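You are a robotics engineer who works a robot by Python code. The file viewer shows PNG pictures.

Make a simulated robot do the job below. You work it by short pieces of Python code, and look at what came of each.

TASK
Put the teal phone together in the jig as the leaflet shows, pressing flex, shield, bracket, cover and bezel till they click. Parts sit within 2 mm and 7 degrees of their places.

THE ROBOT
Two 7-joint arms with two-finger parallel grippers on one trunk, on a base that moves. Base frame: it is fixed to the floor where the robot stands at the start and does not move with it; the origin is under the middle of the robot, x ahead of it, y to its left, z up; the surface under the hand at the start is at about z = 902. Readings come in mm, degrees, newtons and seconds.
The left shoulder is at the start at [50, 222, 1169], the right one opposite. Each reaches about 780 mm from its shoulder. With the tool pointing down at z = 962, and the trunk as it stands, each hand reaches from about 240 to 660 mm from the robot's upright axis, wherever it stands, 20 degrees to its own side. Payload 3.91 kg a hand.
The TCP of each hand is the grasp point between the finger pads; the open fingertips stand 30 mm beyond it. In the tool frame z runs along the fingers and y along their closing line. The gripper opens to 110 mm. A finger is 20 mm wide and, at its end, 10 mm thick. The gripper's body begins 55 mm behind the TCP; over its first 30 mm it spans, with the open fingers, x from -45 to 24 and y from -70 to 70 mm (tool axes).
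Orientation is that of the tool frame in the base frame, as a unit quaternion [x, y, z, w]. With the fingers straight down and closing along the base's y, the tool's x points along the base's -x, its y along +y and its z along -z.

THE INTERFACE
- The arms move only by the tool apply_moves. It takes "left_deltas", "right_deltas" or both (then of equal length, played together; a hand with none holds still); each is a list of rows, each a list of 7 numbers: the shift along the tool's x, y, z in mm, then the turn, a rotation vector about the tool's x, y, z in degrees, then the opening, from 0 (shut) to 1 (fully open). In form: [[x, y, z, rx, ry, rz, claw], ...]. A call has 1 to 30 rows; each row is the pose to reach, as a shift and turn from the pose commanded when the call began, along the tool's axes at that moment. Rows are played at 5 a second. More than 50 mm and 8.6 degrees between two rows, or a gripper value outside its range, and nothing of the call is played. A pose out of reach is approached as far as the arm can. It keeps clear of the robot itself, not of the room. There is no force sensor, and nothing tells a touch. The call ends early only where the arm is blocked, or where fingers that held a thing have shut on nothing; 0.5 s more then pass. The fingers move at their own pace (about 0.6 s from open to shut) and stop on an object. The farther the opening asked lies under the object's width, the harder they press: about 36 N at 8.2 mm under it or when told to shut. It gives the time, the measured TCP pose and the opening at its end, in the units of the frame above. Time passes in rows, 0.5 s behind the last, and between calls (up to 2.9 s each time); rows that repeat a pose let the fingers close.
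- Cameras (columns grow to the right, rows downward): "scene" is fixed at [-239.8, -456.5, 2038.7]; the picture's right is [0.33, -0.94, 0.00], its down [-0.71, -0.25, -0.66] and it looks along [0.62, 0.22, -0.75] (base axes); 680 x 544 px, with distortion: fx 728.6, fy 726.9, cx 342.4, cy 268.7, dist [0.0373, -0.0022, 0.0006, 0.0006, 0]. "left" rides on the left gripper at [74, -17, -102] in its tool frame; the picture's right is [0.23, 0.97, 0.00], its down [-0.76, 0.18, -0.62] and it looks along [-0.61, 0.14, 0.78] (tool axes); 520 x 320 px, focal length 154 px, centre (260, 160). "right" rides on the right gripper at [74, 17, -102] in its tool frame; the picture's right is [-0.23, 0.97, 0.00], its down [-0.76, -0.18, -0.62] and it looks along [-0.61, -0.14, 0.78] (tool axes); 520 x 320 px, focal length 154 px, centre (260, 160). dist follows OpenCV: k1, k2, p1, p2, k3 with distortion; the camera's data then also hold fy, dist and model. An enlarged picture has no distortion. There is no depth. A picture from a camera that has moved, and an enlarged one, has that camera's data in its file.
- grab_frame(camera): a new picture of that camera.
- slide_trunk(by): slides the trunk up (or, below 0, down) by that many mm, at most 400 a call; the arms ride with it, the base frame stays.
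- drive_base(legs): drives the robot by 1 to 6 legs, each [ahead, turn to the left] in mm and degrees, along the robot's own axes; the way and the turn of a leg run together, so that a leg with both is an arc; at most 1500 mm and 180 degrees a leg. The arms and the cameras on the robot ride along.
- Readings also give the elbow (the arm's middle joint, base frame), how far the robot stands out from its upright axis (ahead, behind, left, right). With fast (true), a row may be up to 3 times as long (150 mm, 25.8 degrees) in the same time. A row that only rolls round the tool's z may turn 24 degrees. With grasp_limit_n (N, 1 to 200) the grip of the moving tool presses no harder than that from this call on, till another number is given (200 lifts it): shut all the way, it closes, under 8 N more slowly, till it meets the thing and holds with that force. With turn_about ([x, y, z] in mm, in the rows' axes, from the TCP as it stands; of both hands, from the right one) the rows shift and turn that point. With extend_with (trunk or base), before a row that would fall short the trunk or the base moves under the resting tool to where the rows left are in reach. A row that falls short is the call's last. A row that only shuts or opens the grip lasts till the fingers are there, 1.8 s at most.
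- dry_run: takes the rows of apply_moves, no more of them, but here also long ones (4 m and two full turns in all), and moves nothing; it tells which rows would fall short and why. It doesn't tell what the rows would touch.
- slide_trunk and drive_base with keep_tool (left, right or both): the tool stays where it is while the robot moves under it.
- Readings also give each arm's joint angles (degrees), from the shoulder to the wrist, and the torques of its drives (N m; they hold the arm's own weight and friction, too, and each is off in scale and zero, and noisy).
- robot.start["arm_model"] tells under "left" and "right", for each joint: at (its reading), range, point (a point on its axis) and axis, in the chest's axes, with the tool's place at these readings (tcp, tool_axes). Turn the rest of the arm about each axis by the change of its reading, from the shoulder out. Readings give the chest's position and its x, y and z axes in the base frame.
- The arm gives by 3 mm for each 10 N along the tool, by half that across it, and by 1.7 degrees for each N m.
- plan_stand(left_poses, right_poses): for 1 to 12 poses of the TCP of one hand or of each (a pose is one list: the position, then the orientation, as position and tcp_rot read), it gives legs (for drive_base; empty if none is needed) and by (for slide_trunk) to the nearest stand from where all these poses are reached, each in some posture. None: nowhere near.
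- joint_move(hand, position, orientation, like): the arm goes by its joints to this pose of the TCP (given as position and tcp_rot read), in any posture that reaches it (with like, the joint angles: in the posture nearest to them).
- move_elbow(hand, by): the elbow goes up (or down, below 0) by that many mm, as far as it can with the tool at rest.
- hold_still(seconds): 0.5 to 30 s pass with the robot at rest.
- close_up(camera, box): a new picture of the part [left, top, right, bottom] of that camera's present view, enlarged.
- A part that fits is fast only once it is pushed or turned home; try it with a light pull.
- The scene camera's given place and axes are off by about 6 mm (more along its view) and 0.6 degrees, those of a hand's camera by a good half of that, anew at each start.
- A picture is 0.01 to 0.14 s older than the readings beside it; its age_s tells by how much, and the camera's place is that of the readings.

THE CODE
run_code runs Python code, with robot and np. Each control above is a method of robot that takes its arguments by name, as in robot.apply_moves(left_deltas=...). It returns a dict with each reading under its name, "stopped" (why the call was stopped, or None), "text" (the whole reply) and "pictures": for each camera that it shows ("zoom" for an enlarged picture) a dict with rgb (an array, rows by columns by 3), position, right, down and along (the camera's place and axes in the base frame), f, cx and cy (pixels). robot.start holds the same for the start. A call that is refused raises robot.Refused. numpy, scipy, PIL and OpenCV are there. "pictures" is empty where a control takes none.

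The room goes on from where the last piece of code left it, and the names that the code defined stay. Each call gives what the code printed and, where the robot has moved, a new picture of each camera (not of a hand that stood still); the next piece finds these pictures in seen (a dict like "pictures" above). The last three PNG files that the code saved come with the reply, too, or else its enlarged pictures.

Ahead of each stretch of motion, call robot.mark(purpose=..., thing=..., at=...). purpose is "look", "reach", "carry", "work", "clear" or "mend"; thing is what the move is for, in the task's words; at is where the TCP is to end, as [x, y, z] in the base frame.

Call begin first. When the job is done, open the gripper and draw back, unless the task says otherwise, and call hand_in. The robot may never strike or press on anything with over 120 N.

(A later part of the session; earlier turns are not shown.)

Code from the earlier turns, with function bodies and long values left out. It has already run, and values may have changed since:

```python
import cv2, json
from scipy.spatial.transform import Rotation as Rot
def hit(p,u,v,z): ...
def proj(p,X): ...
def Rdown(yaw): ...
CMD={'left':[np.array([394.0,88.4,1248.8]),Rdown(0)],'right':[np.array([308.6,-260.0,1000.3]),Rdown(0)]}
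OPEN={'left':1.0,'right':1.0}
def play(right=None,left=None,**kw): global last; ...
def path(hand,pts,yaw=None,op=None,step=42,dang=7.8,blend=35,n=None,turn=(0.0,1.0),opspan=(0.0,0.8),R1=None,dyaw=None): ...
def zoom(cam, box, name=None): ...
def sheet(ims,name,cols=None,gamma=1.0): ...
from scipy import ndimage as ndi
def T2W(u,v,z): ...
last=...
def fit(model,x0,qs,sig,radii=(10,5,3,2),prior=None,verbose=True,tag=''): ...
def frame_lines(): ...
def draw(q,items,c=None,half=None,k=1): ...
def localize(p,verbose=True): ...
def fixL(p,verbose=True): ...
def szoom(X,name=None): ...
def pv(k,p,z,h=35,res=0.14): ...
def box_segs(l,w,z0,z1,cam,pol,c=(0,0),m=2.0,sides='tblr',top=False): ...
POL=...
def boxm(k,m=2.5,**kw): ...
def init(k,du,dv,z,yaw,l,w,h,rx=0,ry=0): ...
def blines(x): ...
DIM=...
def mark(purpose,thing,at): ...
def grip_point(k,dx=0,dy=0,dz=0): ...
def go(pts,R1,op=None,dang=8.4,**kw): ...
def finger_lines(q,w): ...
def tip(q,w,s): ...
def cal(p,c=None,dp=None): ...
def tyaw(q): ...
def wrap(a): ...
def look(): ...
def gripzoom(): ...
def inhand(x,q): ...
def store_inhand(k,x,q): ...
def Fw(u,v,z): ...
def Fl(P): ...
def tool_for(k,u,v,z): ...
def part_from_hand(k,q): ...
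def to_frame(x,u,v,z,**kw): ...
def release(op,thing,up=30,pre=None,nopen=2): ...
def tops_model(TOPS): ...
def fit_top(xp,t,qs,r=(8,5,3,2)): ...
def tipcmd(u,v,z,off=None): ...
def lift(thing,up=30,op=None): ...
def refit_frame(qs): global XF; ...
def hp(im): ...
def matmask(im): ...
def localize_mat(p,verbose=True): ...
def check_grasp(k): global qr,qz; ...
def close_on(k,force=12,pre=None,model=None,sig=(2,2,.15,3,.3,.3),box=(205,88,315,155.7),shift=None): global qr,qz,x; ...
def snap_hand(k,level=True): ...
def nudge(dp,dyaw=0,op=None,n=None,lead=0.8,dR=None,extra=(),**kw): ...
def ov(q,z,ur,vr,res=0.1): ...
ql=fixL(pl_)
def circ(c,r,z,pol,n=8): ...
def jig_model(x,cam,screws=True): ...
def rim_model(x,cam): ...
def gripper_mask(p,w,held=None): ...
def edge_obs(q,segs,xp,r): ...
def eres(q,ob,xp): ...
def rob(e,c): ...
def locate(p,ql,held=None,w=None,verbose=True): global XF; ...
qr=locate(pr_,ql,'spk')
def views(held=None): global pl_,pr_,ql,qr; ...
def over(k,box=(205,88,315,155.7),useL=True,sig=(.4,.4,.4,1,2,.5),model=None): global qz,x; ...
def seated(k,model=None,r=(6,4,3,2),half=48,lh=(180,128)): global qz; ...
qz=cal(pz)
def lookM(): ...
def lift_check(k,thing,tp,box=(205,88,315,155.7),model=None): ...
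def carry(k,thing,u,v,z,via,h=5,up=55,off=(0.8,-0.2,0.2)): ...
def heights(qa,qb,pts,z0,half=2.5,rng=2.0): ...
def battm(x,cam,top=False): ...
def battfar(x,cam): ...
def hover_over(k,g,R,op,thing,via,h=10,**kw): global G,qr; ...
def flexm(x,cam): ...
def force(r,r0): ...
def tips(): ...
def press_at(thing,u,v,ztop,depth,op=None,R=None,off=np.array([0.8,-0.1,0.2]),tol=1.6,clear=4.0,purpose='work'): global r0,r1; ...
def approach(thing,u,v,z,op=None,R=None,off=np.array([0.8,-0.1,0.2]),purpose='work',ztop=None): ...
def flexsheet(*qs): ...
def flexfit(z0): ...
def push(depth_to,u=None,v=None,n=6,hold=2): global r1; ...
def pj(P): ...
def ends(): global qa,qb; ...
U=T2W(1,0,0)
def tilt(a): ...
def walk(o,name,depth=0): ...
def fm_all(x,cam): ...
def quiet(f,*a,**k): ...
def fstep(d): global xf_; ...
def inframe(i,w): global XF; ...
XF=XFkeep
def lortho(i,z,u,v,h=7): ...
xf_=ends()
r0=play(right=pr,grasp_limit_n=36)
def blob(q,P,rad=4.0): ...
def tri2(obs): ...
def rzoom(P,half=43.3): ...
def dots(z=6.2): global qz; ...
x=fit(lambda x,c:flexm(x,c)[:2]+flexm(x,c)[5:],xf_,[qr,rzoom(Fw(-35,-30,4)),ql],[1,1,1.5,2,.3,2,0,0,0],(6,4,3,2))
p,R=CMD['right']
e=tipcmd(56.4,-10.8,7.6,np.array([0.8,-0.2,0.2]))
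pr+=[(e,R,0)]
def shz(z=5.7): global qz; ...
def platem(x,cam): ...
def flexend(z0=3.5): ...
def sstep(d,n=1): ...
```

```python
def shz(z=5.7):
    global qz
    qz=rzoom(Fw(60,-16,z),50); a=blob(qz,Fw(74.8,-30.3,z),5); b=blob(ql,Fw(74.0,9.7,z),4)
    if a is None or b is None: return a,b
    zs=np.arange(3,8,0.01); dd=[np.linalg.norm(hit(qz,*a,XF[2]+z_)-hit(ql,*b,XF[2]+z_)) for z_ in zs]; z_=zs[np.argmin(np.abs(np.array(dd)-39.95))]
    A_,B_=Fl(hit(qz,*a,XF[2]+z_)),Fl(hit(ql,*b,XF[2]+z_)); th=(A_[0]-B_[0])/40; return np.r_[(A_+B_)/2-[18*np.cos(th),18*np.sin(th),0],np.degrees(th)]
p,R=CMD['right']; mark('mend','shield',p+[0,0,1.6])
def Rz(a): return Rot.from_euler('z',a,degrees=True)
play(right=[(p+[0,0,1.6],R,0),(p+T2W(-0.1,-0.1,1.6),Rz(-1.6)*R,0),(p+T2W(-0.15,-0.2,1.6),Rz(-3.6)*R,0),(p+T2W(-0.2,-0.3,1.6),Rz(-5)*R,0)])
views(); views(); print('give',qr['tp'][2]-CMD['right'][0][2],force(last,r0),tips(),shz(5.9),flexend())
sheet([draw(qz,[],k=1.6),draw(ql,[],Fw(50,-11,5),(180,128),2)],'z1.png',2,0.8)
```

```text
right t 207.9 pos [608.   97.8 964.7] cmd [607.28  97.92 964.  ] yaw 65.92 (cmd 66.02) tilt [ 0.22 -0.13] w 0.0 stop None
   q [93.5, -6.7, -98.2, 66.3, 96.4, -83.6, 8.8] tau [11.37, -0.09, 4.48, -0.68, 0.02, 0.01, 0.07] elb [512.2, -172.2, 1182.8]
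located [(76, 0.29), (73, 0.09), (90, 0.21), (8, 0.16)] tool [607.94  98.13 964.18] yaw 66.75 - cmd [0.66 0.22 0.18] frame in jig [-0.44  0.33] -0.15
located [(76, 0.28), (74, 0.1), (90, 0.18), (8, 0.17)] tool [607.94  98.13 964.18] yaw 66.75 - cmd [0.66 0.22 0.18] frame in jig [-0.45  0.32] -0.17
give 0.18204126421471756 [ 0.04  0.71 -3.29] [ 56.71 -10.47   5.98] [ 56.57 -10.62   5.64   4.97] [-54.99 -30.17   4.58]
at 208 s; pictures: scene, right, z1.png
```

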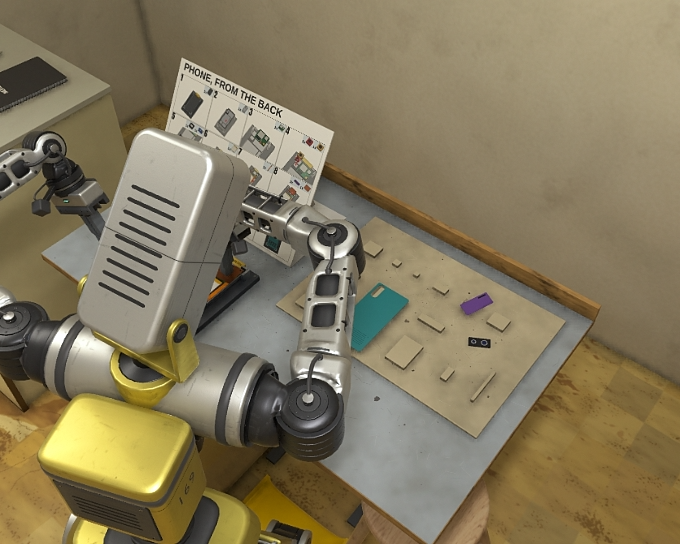

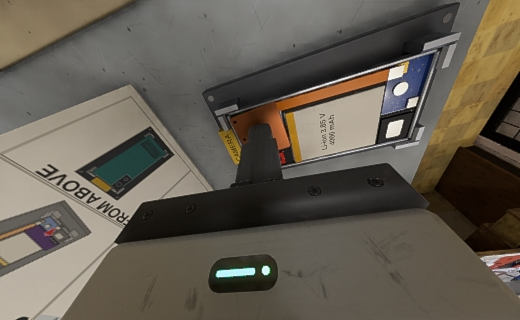

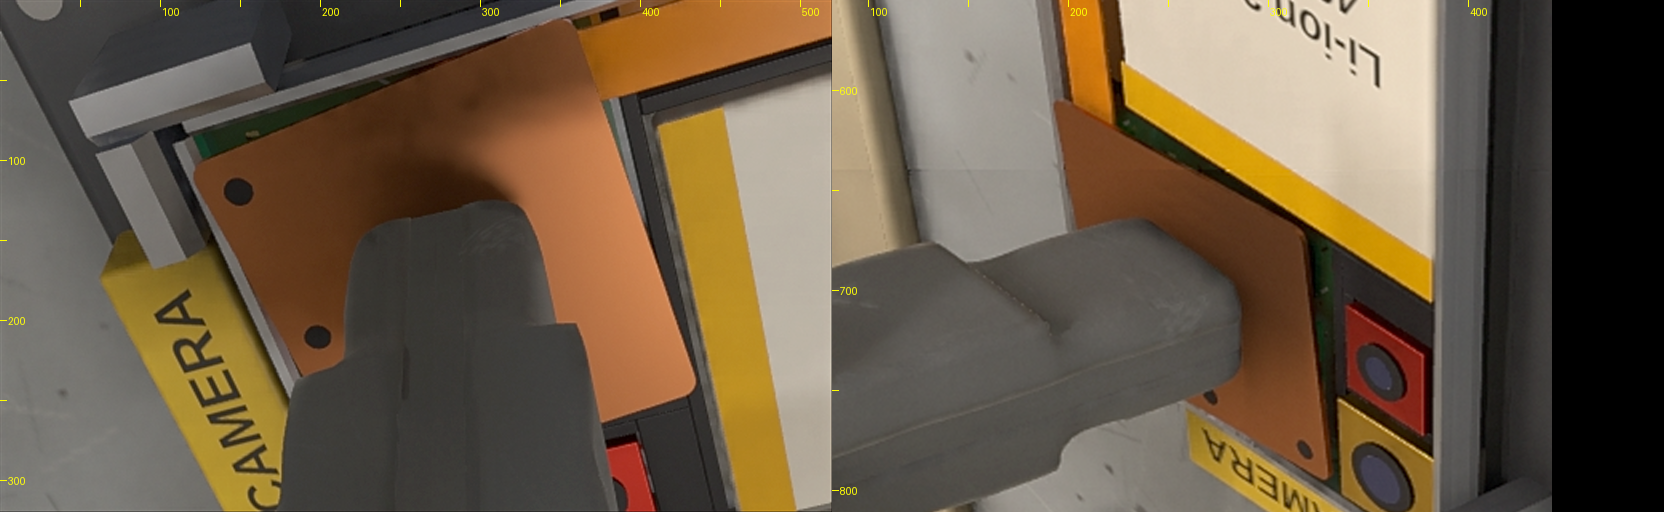

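```python
p,R=CMD['right']; Rn=Rdown(XF[3]+90); e=tipcmd(56.5,-10.7,8.3,np.array([0.6,0,0])); mark('mend','shield',e-[0,0,2.4])
Rm=Rz(2.4)*R
r0=play(right=[(p+[0,0,3],R,0),(p+[0,0,6],Rm,0),(e+[0,0,4.5],Rn,30/110),(e+[0,0,4],Rn,54/110),(e+[0,0,3],Rn,54/110),(e+[0,0,1.5],Rn,54/110),(e+[0,0,0.4],Rn,54/110),(e,Rn,54/110)],grasp_limit_n=36)
views(); views(); print(tips()); 
def dots(z=6.2,du=0,dv=0):
    global qz
    qz=rzoom(Fw(60,-14,z),50); out=[]
    for v in (9.2,-10.8,-30.8):
        P_=Fw(74.5+du,v+dv,z); a,b=blob(qz,P_),blob(ql,P_)
        if a is not None and b is not None: P_,e=tri2([(qz,a),(ql,b)]); out.append(Fl(P_)); print('dot',Fl(P_),'%.2f'%e)
        else: print('dot',v,'R',None if a is None else Fl(hit(qz,*a,XF[2]+z)),'L',None if b is None else Fl(hit(ql,*b,XF[2]+z)))
    return np.array(out)
dots(6.3,0,1.8); print(shz(6.3),flexend())
sheet([draw(qz,[],k=1.6),draw(ql,[],Fw(55,-11,5),(180,128),2)],'z1.png',2,0.8)
```

```text
right t 209.9 pos [606.4  98.2 966.2] cmd [607.2   97.92 966.5 ] yaw 70.62 (cmd 70.59) tilt [ 0.07 -0.09] w 54.4 stop None
   q [94.2, -6.9, -99.0, 66.3, 97.5, -83.1, 4.3] tau [12.51, 1.04, 4.72, -0.33, -0.09, 0.03, 0.05] elb [514.9, -171.0, 1188.6]
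located [(94, 0.14), (85, 0.15), (84, 0.22), (6, 0.13)] tool [608.07  98.83 965.58] yaw 70.60 - cmd [ 0.87  0.92 -0.92] frame in jig [-0.44  0.28] -0.15
located [(94, 0.15), (85, 0.14), (84, 0.21), (8, 0.14)] tool [608.08  98.83 965.58] yaw 70.60 - cmd [ 0.88  0.91 -0.92] frame in jig [-0.43  0.28] -0.15
[56.55 -9.8   7.38]
dot [72.72 10.9   6.36] 0.01
dot [74.53 -8.99  6.34] 0.04
dot [ 76.25 -28.92   6.43] 0.04
[ 56.55 -10.6    6.36   5.05] [-55.   -30.11   4.06]
at 210 s; pictures: scene, right, z1.png
```

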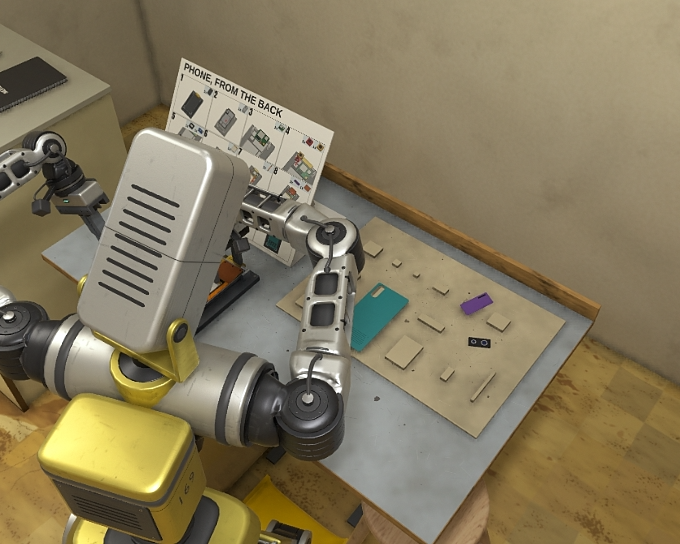

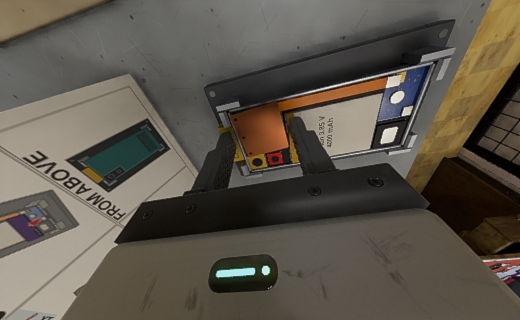

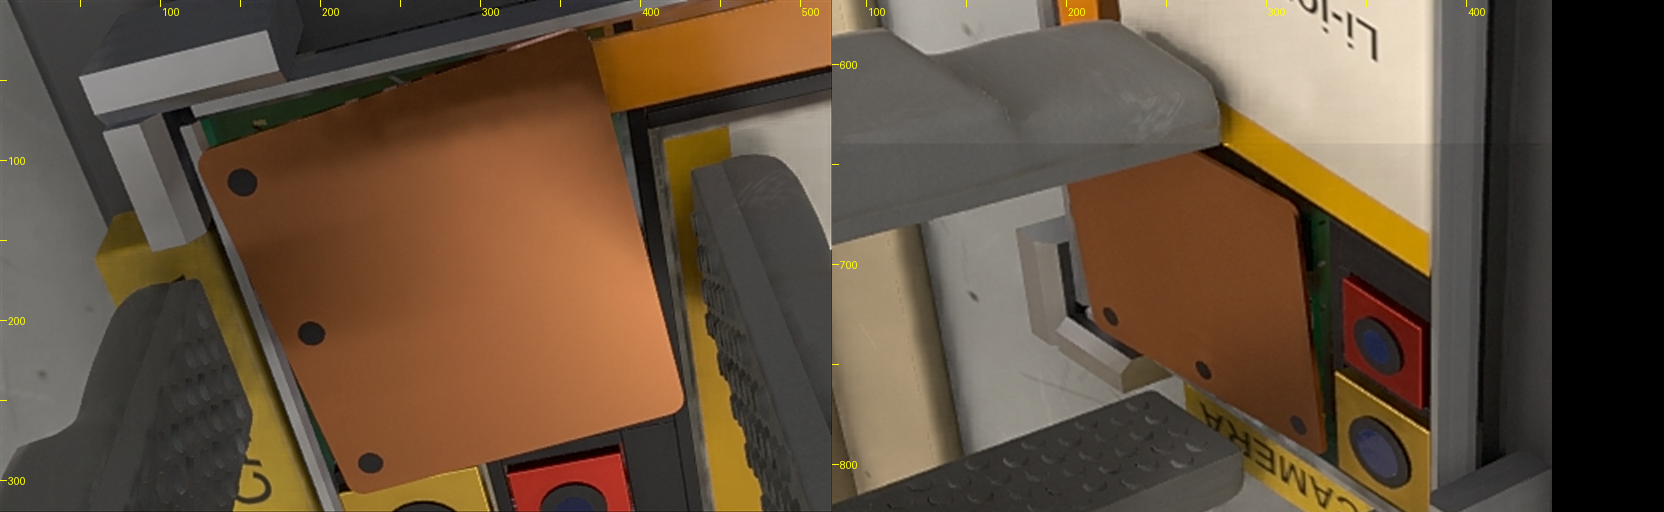

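```python
nudge(T2W(-0.15,-0.3,-2.1),n=2,op=50); views(); views(); print(tips(),force(last,r0))
sheet([draw(rzoom(Fw(60,-14,6),50),[],k=1.6),draw(ql,[],Fw(70,-11,5),(120,85),3)],'z1.png',2,0.8)
```

```text
right t 210.6 pos [607.5  97.5 964.5] cmd [606.96  97.68 964.4 ] yaw 70.62 (cmd 70.59) tilt [ 0.07 -0.09] w 50.2 stop None
   q [94.0, -6.7, -99.1, 66.5, 97.3, -83.0, 4.2] tau [12.42, 1.02, 5.0, -0.2, -0.03, 0.04, -0.01] elb [513.7, -169.2, 1187.9]
located [(79, 0.18), (74, 0.12), (83, 0.16), (8, 0.07)] tool [608.02  98.15 964.02] yaw 70.58 - cmd [ 1.07  0.47 -0.38] frame in jig [-0.45  0.29] -0.16
located [(79, 0.18), (73, 0.13), (81, 0.16), (8, 0.06)] tool [608.02  98.15 964.02] yaw 70.58 - cmd [ 1.06  0.47 -0.38] frame in jig [-0.45  0.29] -0.16
[ 56.74 -10.46   5.82] [-0.37  0.05  0.27]
at 211 s; pictures: scene, right, z1.png
```

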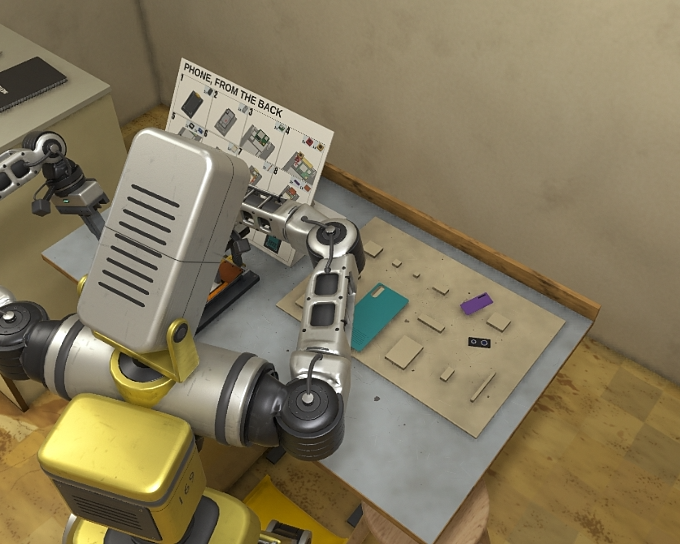

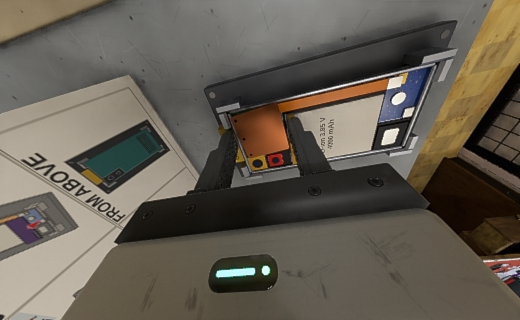

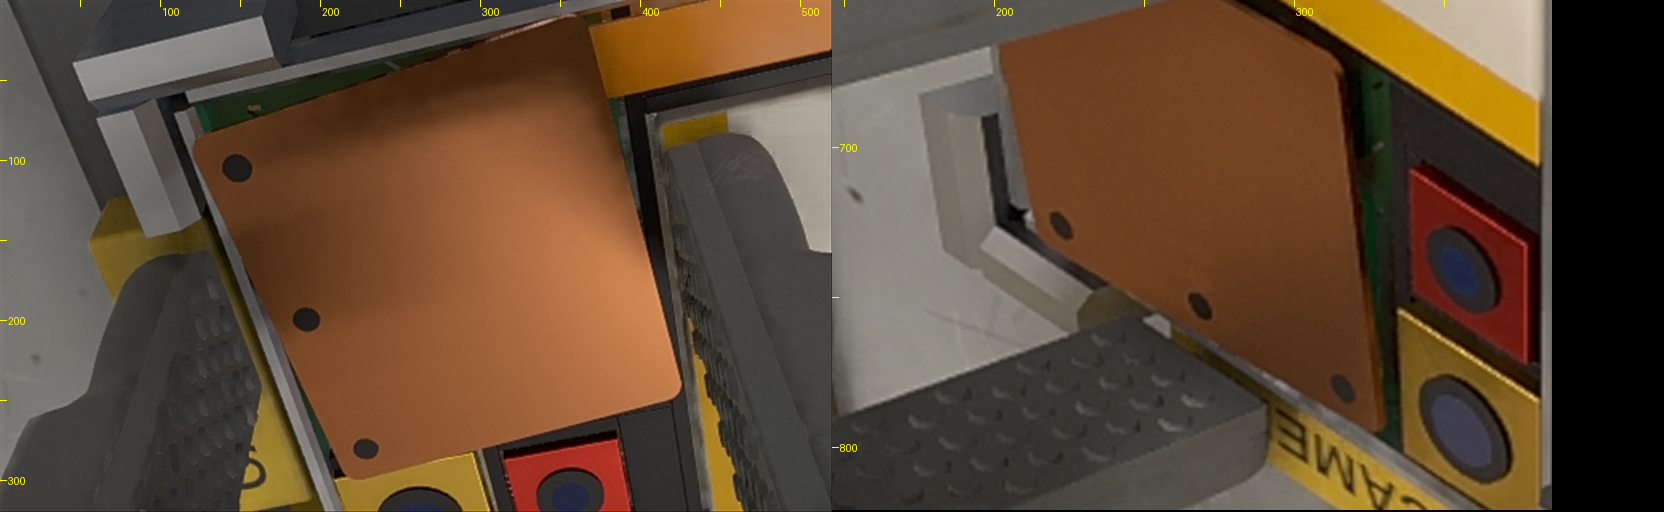

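```python
p,R=CMD['right']
play(right=[(p,R,46/110),(p,R,42/110),(p,R,42/110)],grasp_limit_n=8); views(); views(); print(tips(),force(last,r0)); dots(6.3); print(shz(6.3),flexend())
sheet([draw(qz,[],k=1.6),draw(ql,[],Fw(65,-11,5),(120,85),3)],'z1.png',2,0.8)
```

```text
right t 212.1 pos [607.4  97.5 964.5] cmd [606.96  97.68 964.4 ] yaw 70.62 (cmd 70.59) tilt [ 0.07 -0.09] w 43.5 stop None
   q [94.0, -6.7, -99.1, 66.5, 97.3, -82.9, 4.2] tau [12.77, 0.55, 5.02, -0.51, -0.05, -0.05, 0.03] elb [513.7, -169.2, 1187.9]
located [(78, 0.17), (72, 0.1), (86, 0.23), (8, 0.08)] tool [608.17  97.65 963.77] yaw 70.59 - cmd [ 1.21 -0.03 -0.63] frame in jig [-0.46  0.28] -0.15
located [(78, 0.17), (71, 0.11), (84, 0.24), (8, 0.1)] tool [608.17  97.65 963.77] yaw 70.59 - cmd [ 1.21 -0.03 -0.63] frame in jig [-0.46  0.29] -0.15
[ 57.06 -10.88   5.57] [-0.02  0.83  0.59]
dot [75.02  8.99  6.43] 0.03
dot [ 75.08 -10.98   6.46] 0.05
dot [ 75.01 -30.97   6.5 ] 0.02
[ 57.01 -10.98   6.41   0.  ] [-54.98 -30.12   4.08]
at 212 s; pictures: scene, right, z1.png
```

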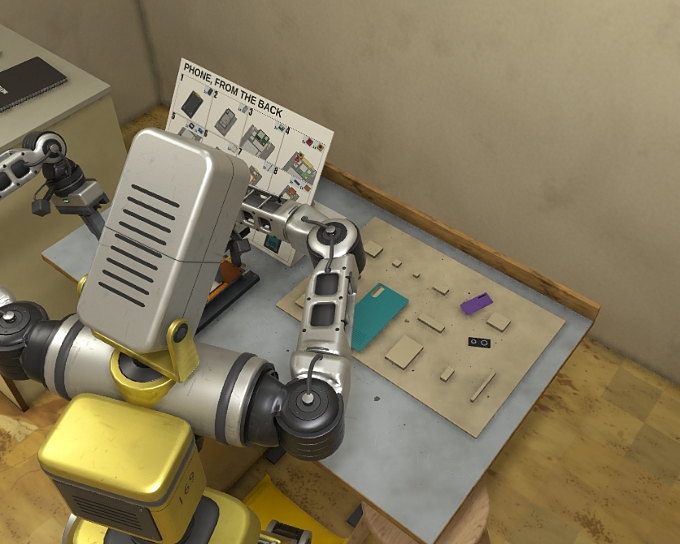

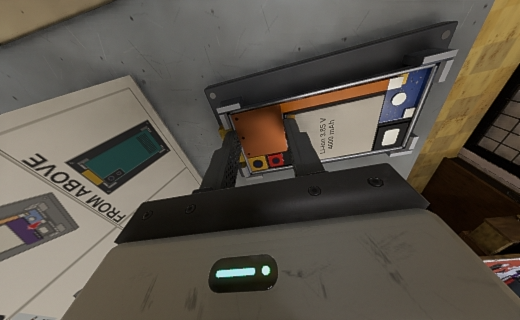

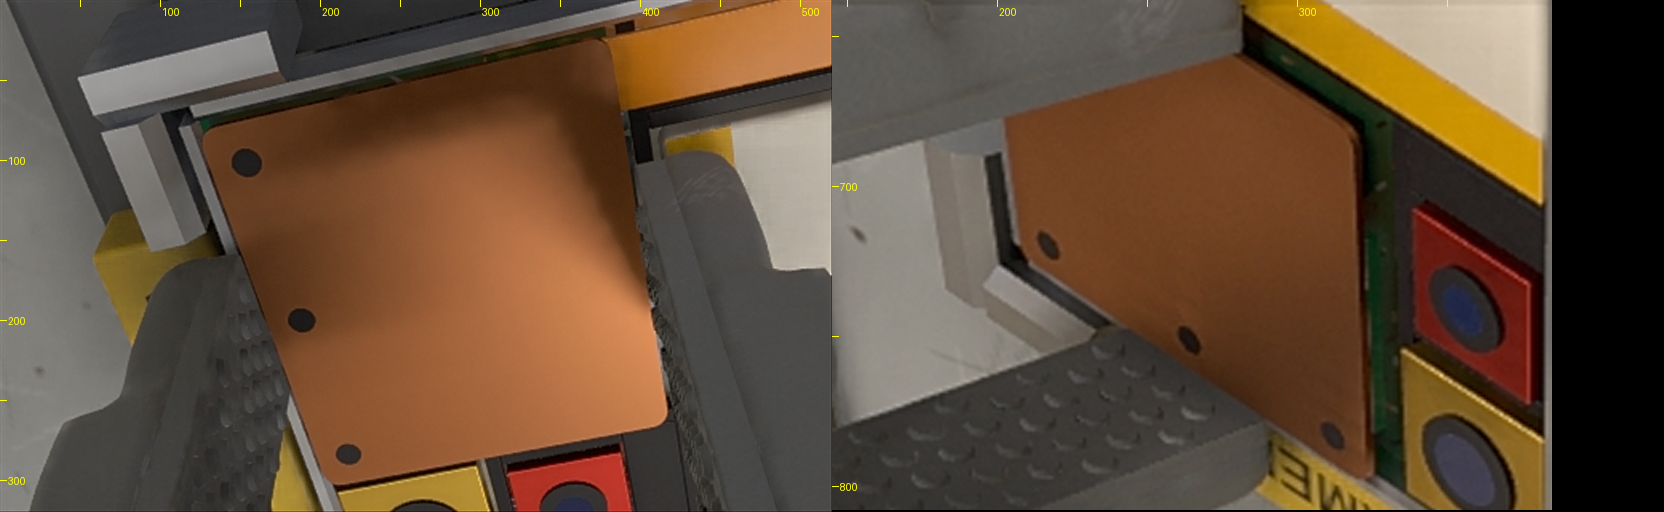

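```python
nudge(T2W(-0.5,0.1,0.2),n=2); views(); views(); print(tips(),shz(6.4))
```

```text
right t 212.8 pos [606.3  98.1 963.7] cmd [606.52  97.94 964.6 ] yaw 70.62 (cmd 70.59) tilt [ 0.23 -0.12] w 43.5 stop None
   q [94.0, -6.7, -99.1, 66.7, 97.3, -82.9, 4.5] tau [12.74, 0.49, 5.06, -0.62, 0.07, -0.01, -0.04] elb [513.7, -169.2, 1187.9]
located [(78, 0.17), (69, 0.12), (75, 0.16), (8, 0.09)] tool [607.17  98.07 963.77] yaw 70.60 - cmd [ 0.65  0.13 -0.83] frame in jig [-0.46  0.29] -0.14
located [(78, 0.18), (70, 0.11), (74, 0.15), (8, 0.09)] tool [607.17  98.07 963.77] yaw 70.60 - cmd [ 0.65  0.13 -0.83] frame in jig [-0.46  0.28] -0.15
[ 56.   -10.82   5.57] [ 55.93 -10.93   6.45   0.02]
at 213 s; pictures: scene, 2054_zoom.png, 2055_zoom.png, 2056_zoom.png
```

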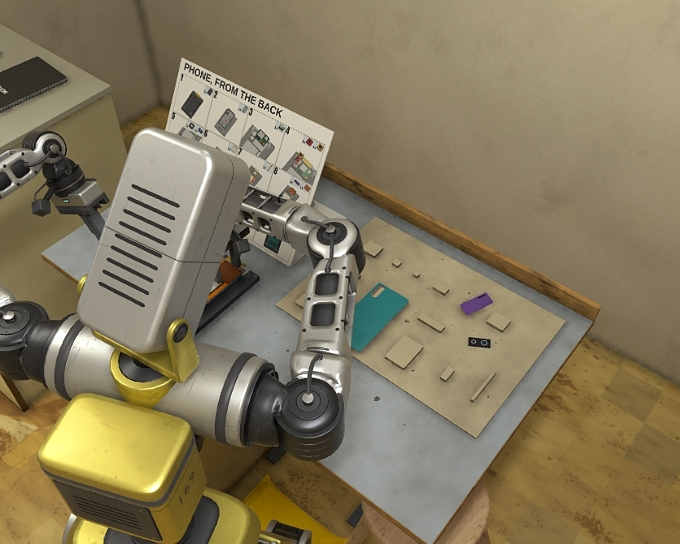

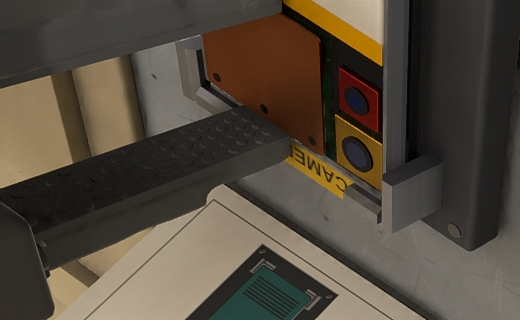

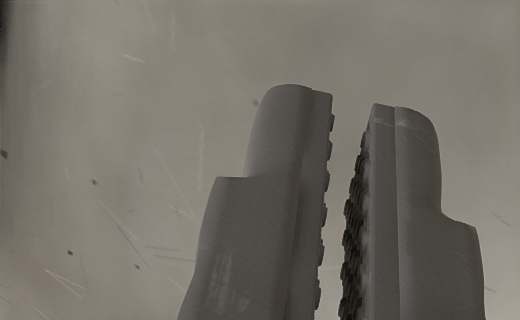

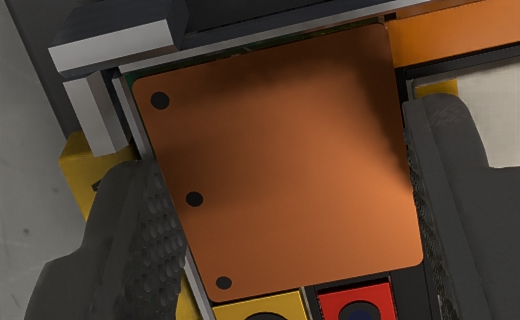

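```python
p,R=CMD['right']; mark('clear','shield',p+[0,0,8])
play(right=[(p,R,50/110)]*2+[(p+[0,0,2.5],R,50/110),(p+[0,0,8],R,50/110)])
mark('work','shield',p+[0,0,-1])
r0=play(right=[(p+[0,0,8],R,0),(p+[0,0,7],R,0),(p+[0,0,5],R,0),(p+[0,0,3.5],R,0)],grasp_limit_n=200)
views(); views(); print(tips(),shz(6.4),flexend())
sheet([draw(qz,[],k=1.6),draw(ql,[],Fw(50,-11,5),(180,128),2)],'z1.png',2,0.8)
```

```text
right t 214.3 pos [607.3  99.5 973.2] cmd [606.52  97.94 972.6 ] yaw 70.62 (cmd 70.59) tilt [ 0.07 -0.09] w 50.7 stop None
   q [94.7, -6.7, -98.4, 66.6, 97.7, -83.8, 4.3] tau [13.25, 1.23, 5.11, -0.29, -0.02, -0.08, 0.06] elb [511.8, -172.3, 1191.3]
right t 215.8 pos [607.   98.9 969.1] cmd [606.52  97.94 968.1 ] yaw 70.62 (cmd 70.59) tilt [ 0.23 -0.12] w 0.0 stop None
   q [94.3, -6.7, -98.6, 66.6, 97.3, -83.5, 4.3] tau [12.53, 0.1, 5.07, -0.74, -0.05, 0.03, 0.01] elb [513.2, -171.3, 1188.8]
located [(72, 0.15), (75, 0.13), (90, 0.2), (12, 0.08)] tool [607.8   98.14 968.29] yaw 70.62 - cmd [1.28 0.2  0.19] frame in jig [-0.47  0.31] -0.13
located [(72, 0.16), (75, 0.14), (89, 0.2), (10, 0.08)] tool [607.79  98.14 968.28] yaw 70.62 - cmd [1.28 0.2  0.18] frame in jig [-0.47  0.31] -0.13
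[ 56.57 -10.59  10.08] [ 56.23 -10.94   6.31   0.02] [-55.01 -30.08   4.05]
at 216 s; pictures: scene, right, z1.png
```

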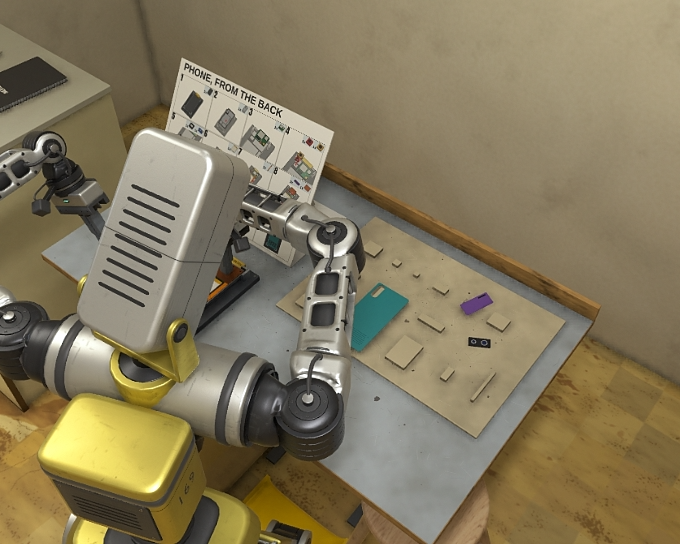

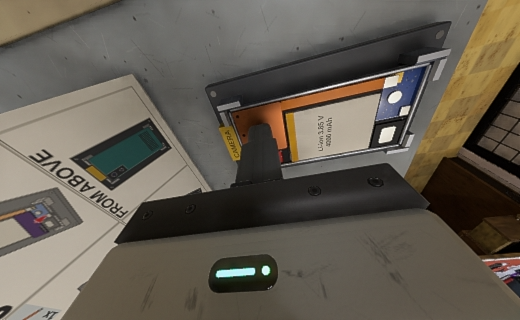

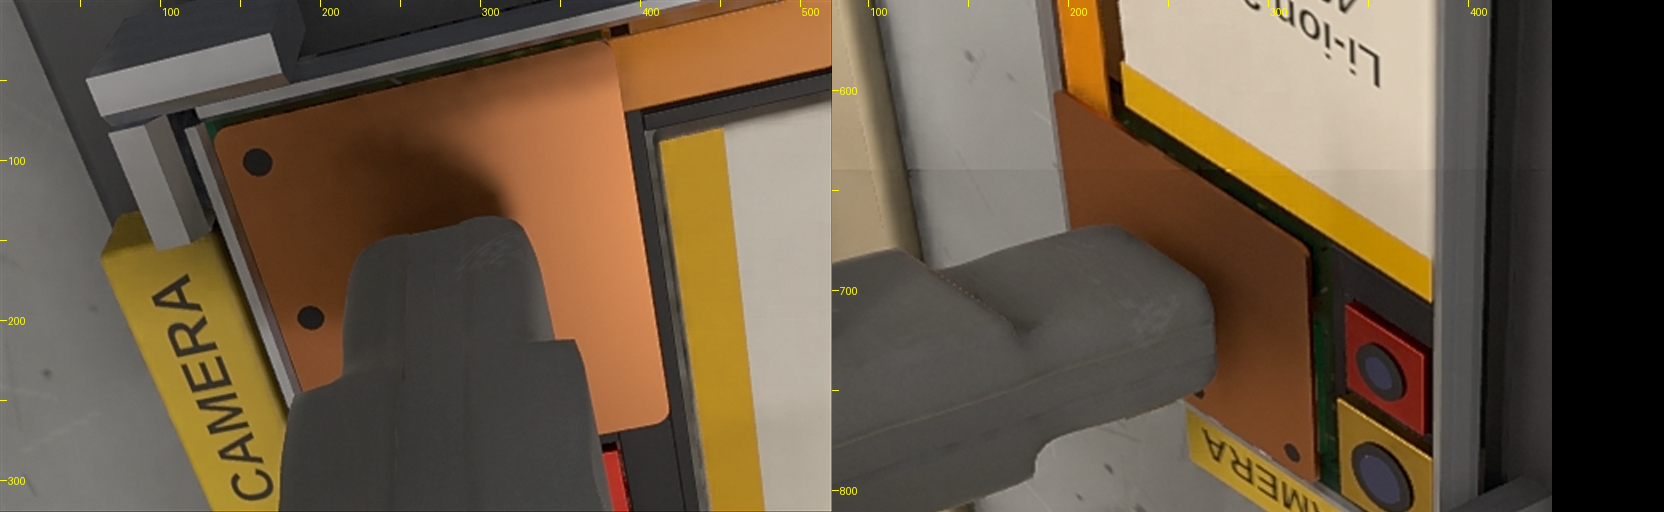

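```python
sstep([0,0,-4.3],2)
for i in range(2): sstep([0,0,-1.3])
sheet([draw(qz,[],k=1.6),draw(ql,[],Fw(50,-11,5),(180,128),2)],'z1.png',2,0.8)
```

```text
t 216.5 w 0.0 give 0.79 F [-0.33 -0.63 -1.78] tips [ 56.55 -10.58   6.39] shield [ 56.25 -10.89   6.14  -0.09] flex [-54.99 -30.11   4.04]
t 217.0 w 0.0 give 1.81 F [-0.4  -0.47 -2.46] tips [ 56.5  -10.56   6.11] shield [ 56.27 -10.83   5.72  -0.05] flex [-54.96 -30.11   4.47]
t 217.3 w 0.0 give 2.40 F [-0.16  2.15 -5.49] tips [ 56.5  -10.65   5.4 ] shield [ 56.54 -10.9    5.06  -0.11] flex [-54.98 -30.06   5.18]
at 217 s; pictures: scene, right, z1.png
```

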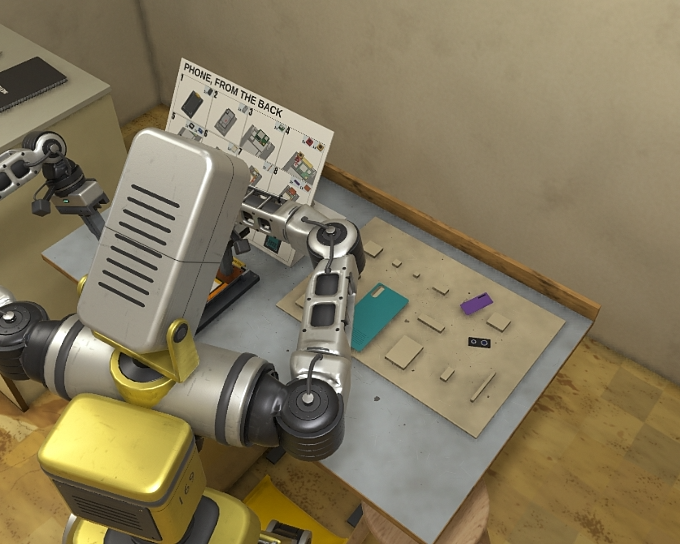

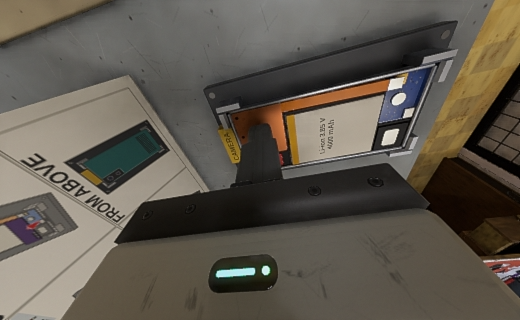

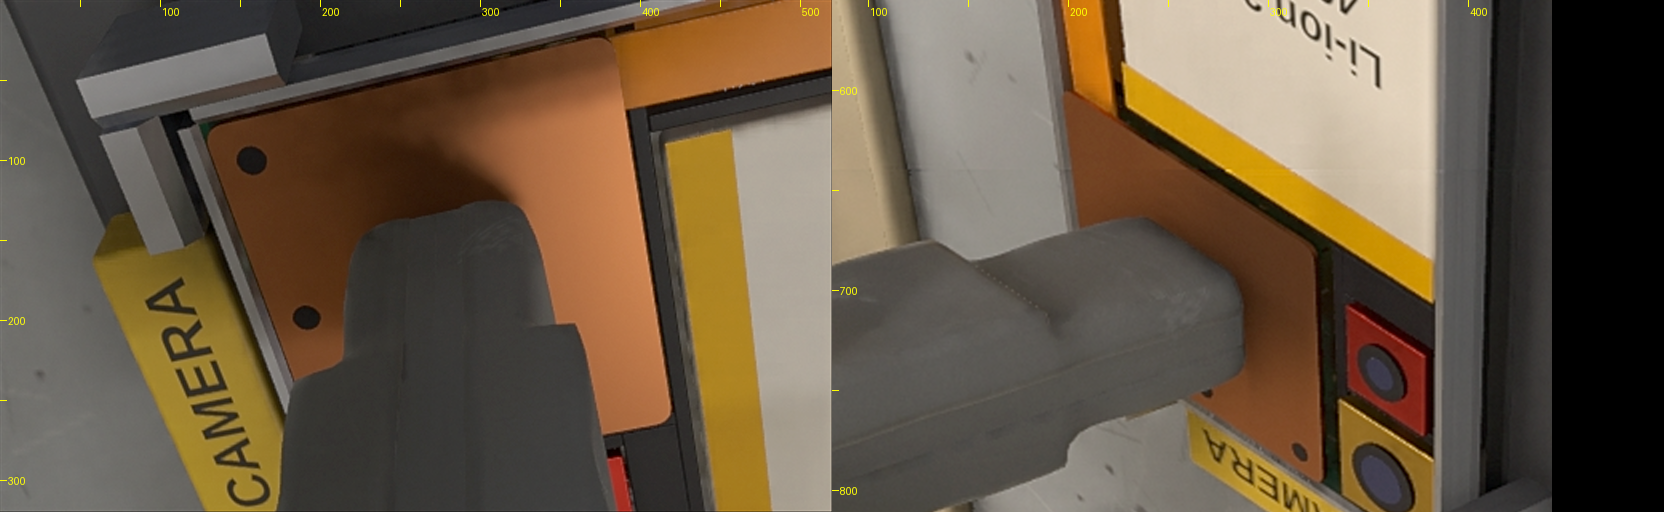

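```python
for d_ in (-1.3,-1.5,-3): sstep([0,0,d_])
sheet([draw(qz,[],k=1.6),draw(ql,[],Fw(50,-11,5),(180,128),2)],'z1.png',2,0.8)
```

```text
t 217.7 w 0.0 give 3.63 F [-0.03 -0.06 -8.21] tips [ 56.5  -10.64   5.33] shield [ 56.43 -10.98   5.02   0.17] flex [-54.97 -30.04   5.17]
t 218.0 w 0.0 give 5.07 F [  0.19   0.09 -10.57] tips [ 56.5  -10.63   5.27] shield [ 56.47 -10.95   4.99   0.09] flex [-54.98 -30.01   5.21]
t 218.4 w 0.0 give 7.94 F [  0.32   1.68 -16.15] tips [ 56.5  -10.59   5.14] shield [ 56.53 -10.87   4.91  -0.08] flex [-54.97 -29.95   5.21]
at 218 s; pictures: scene, z1.png
```

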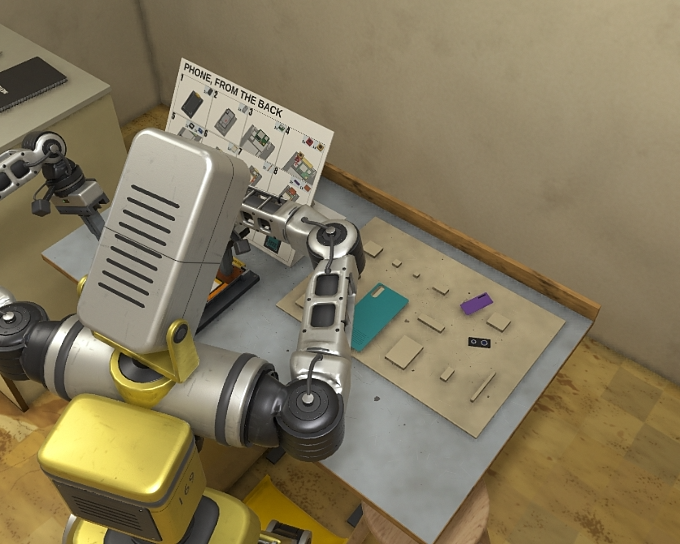

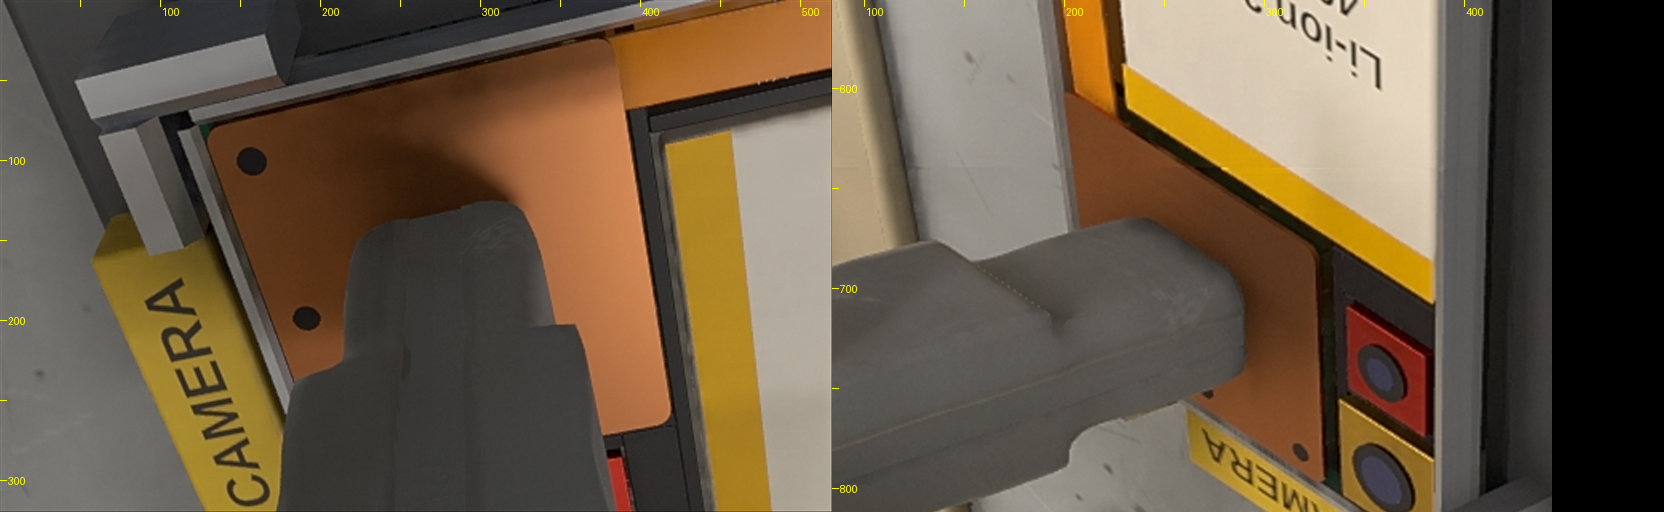

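```python
p,R=CMD['right']; mark('clear','shield',p+[0,0,15])
play(right=[(p+[0,0,dz],R,0) for dz in (3,7,11,15)]); views(); views(); print(tips(),shz(5.6),flexend(4.6))
sheet([draw(qz,[],k=1.6),draw(ql,[],Fw(50,-11,5),(180,128),2)],'z1.png',2,0.8)
```

```text
right t 219.7 pos [607.1  97.6 969.7] cmd [606.52  97.94 970.4 ] yaw 70.62 (cmd 70.59) tilt [ 0.13 -0.19] w 0.0 stop None
   q [94.2, -6.7, -98.1, 66.6, 97.0, -83.9, 4.4] tau [12.9, 0.69, 4.96, -0.53, 0.0, -0.06, 0.04] elb [513.6, -169.6, 1186.2]
located [(81, 0.18), (74, 0.14), (87, 0.17), (12, 0.08)] tool [607.58  98.36 969.55] yaw 70.63 - cmd [ 1.06  0.42 -0.85] frame in jig [-0.49  0.39] -0.06
located [(81, 0.17), (75, 0.15), (87, 0.19), (10, 0.06)] tool [607.57  98.36 969.55] yaw 70.63 - cmd [ 1.06  0.42 -0.85] frame in jig [-0.5  0.4] -0.06
[ 56.29 -10.59  11.35] [ 56.48 -10.98   5.13   0.05] [-55.   -29.86   5.12]
at 220 s; pictures: scene, right, z1.png
```

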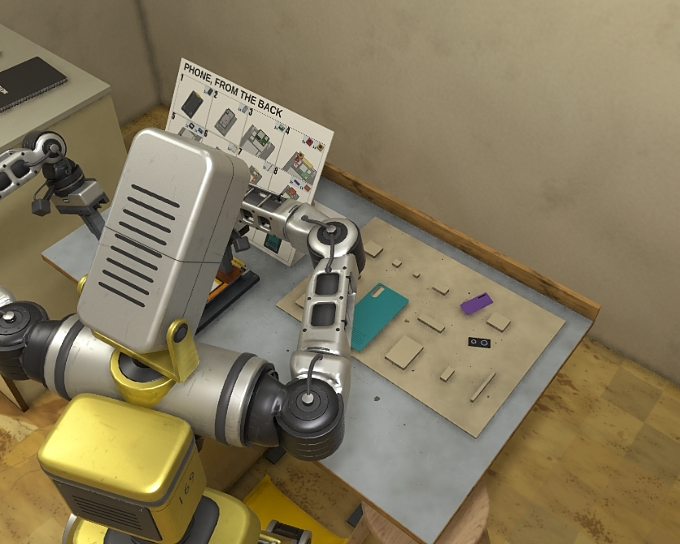

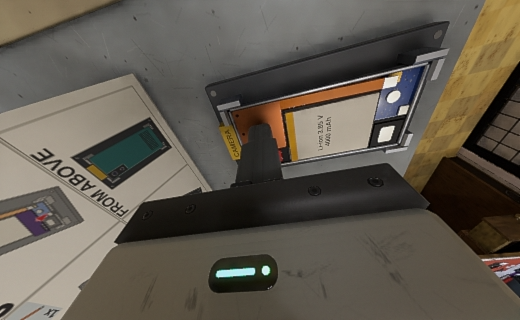

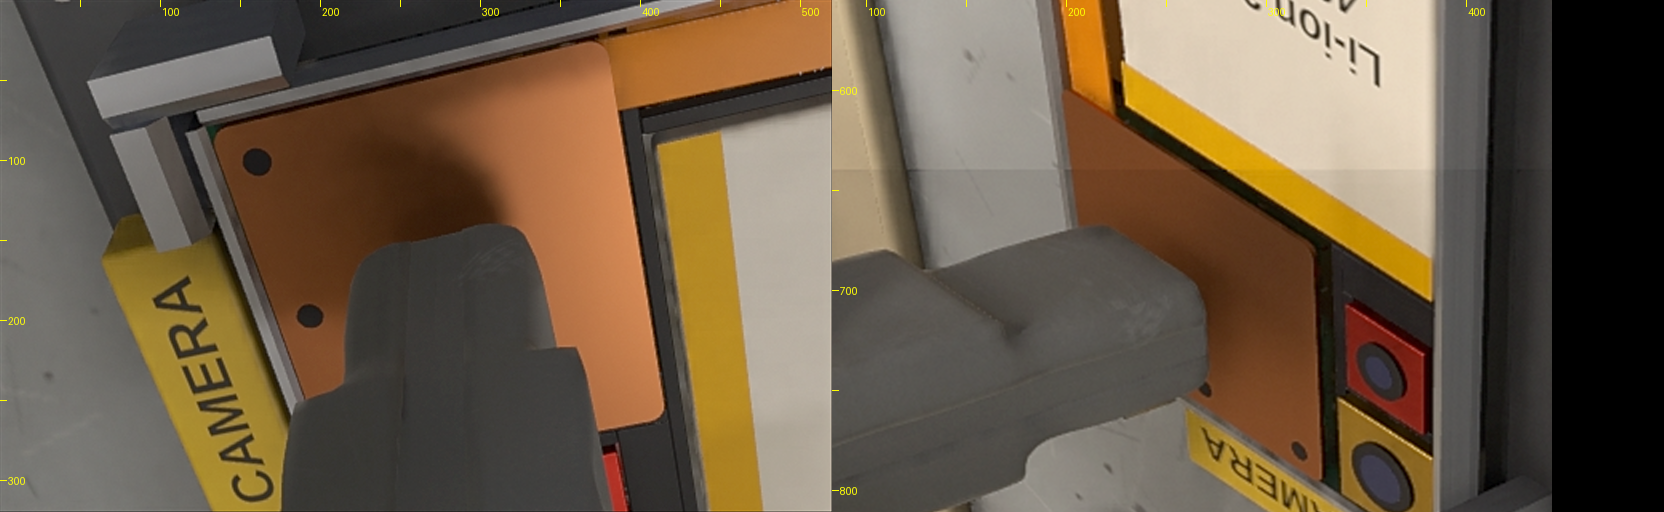

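```python
def tipR(u,v,z,R,off=(0.9,0.2,0.2)): return Fw(u,v,z)-R.apply([0,0,30])-np.array(off)
p,R=CMD['right']; Rn=Rot.from_rotvec(U*3,degrees=True)*Rdown(XF[3]+90); e=tipR(-61.8,-23.8,9.0,Rn); mark('work','flex',e-[0,0,5])
pr=path('right',[p+[0,0,8],e+[0,0,10],e+[0,0,2.5]],R1=Rn,step=25,blend=8); pr+=[(e+[0,0,0.8],Rn,0),(e,Rn,0)]
r0=play(right=pr); views(); views(); print(tips())
def midm(x,cam):
    S_=[]
    for c in (-22,22): S_+=box_segs(32,8,0,0.6,cam,POL['flex'],c=(c,0),m=1.5,sides='lr')
    return S_
def flexmid(z0,pitch=0,u=-6):
    x=fit(midm,[*Fw(u,-30.3,z0),XF[3]+0.2,0,pitch],[rzoom(Fw(-25,-30,4)),rzoom(Fw(15,-30,4)),ql],[0.01,1,1.5,2,.2,2],(8,5,3,2),verbose=False); return np.r_[Fl(x[:3])[1:],wrap(x[3]-XF[3]),x[5]]
print(flexmid(4.1,1.2))
sheet([draw(rzoom(Fw(-55,-25,4)),[],k=1.6),draw(ql,[],Fw(-50,-25,5),(150,105),2.4)],'z1.png',2,0.8)
```

```text
right t 222.2 pos [492.4 124.3 967. ] cmd [490.43 123.14 966.96] yaw 70.94 (cmd 70.70) tilt [1.06 2.86] w 0.0 stop None
   q [95.6, -7.1, -97.6, 89.9, 94.2, -79.1, 27.9] tau [10.87, 0.66, 5.9, -0.08, 0.02, -0.02, 0.04] elb [513.1, -171.9, 1193.9]
located [(103, 0.15), (46, 0.09), (88, 0.19), (8, 0.08)] tool [492.47 123.33 966.28] yaw 70.96 - cmd [ 2.04  0.19 -0.68] frame in jig [-0.56  0.39] -0.05
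located [(101, 0.15), (47, 0.09), (89, 0.2), (8, 0.06)] tool [492.48 123.33 966.28] yaw 70.96 - cmd [ 2.05  0.19 -0.68] frame in jig [-0.53  0.39] -0.04
[-60.68 -23.43   8.12]
[-30.25   4.14  -1.02   1.51]
at 222 s; pictures: scene, right, z1.png
```

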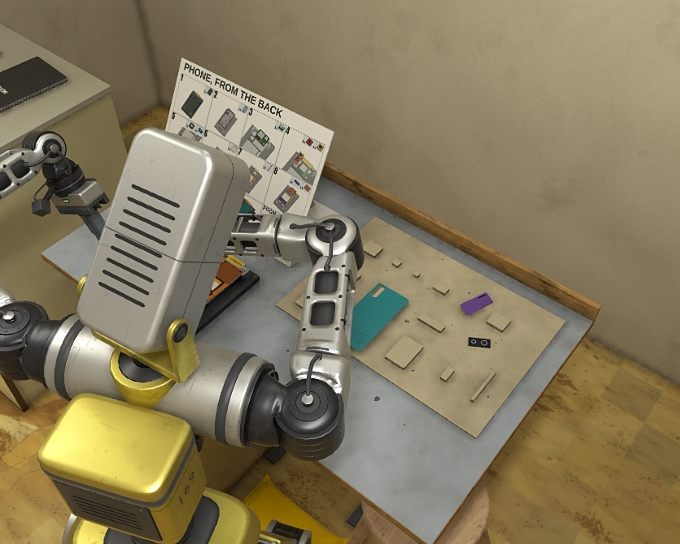

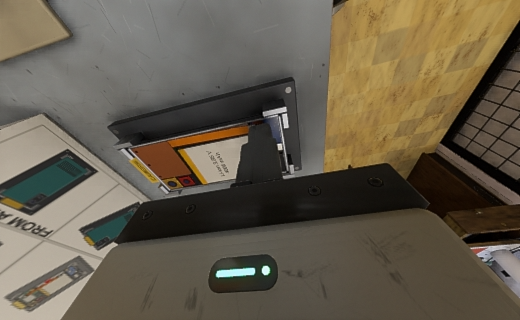

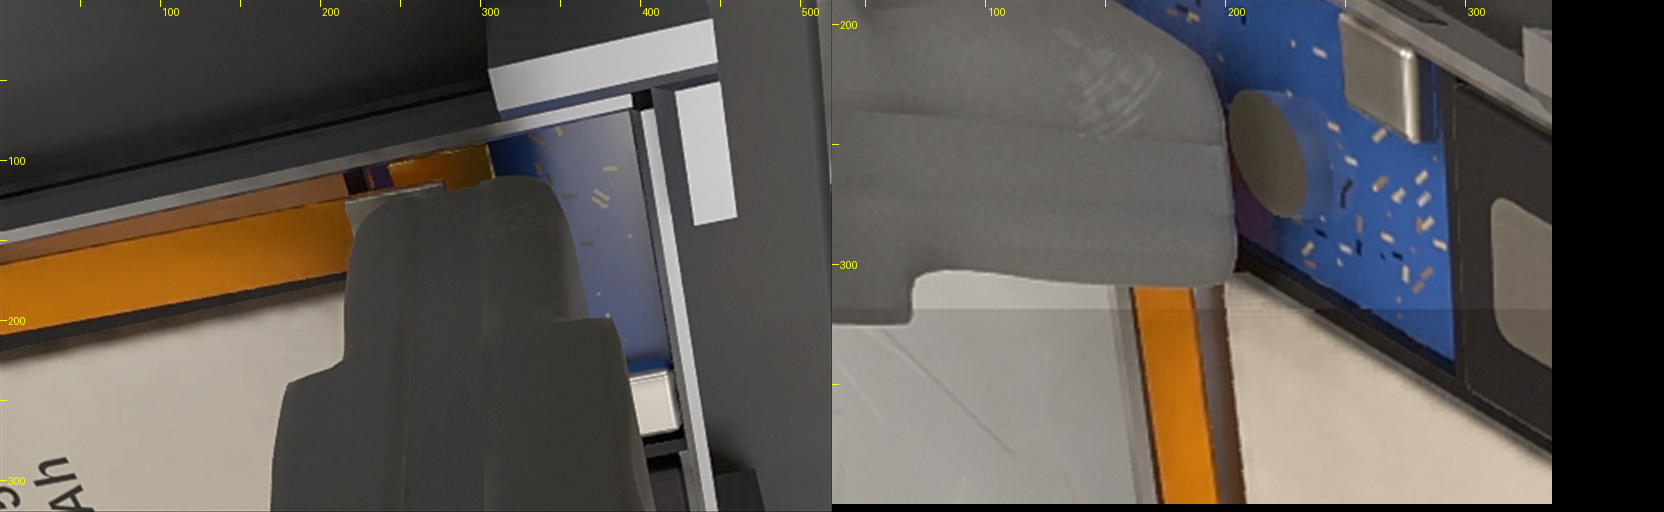

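```python
def mstep(d,n=1):
    p,R=CMD['right']; quiet(play,right=[(p+np.array(d)*(i+1)/n,R,OPEN['right']) for i in range(n)]); quiet(views); quiet(views)
    ze=np.clip(tips()[2]-1.9,2.6,5.4)
    print('t %.1f'%last['clock'],'give %.2f'%(qr['tp'][2]-CMD['right'][0][2]),'F',force(last,r0),'tips',tips(),'flex v,z,yaw,pitch',flexmid((ze+3.1)/2,(ze-3.1)*0.6))
mstep(T2W(-0.3,-0.3,-3.5),2); mstep([0,0,-2.0]); mstep([0,0,-3.0]); mstep([0,0,-4.0],2)
sheet([draw(rzoom(Fw(-55,-25,4)),[],k=1.6),draw(ql,[],Fw(-50,-25,5),(150,105),2.4)],'z1.png',2,0.8)
```

```text
t 223.0 give -0.56 F [ 1.76  0.59 -3.38] tips [-62.22 -24.52   4.74] flex v,z,yaw,pitch [-30.48   2.83  -0.5   -0.24]
t 223.5 give 1.30 F [ 1.93  2.22 -6.35] tips [-62.15 -24.42   4.61] flex v,z,yaw,pitch [-30.4    2.79  -0.51  -0.24]
t 224.0 give 3.84 F [  1.26   2.51 -12.15] tips [-61.83 -24.05   4.14] flex v,z,yaw,pitch [-29.95   2.77  -0.85  -0.03]
t 224.7 give 7.66 F [  1.82   4.15 -19.93] tips [-61.84 -23.98   3.96] flex v,z,yaw,pitch [-29.87   2.7   -0.83  -0.06]
at 225 s; pictures: scene, right, z1.png
```

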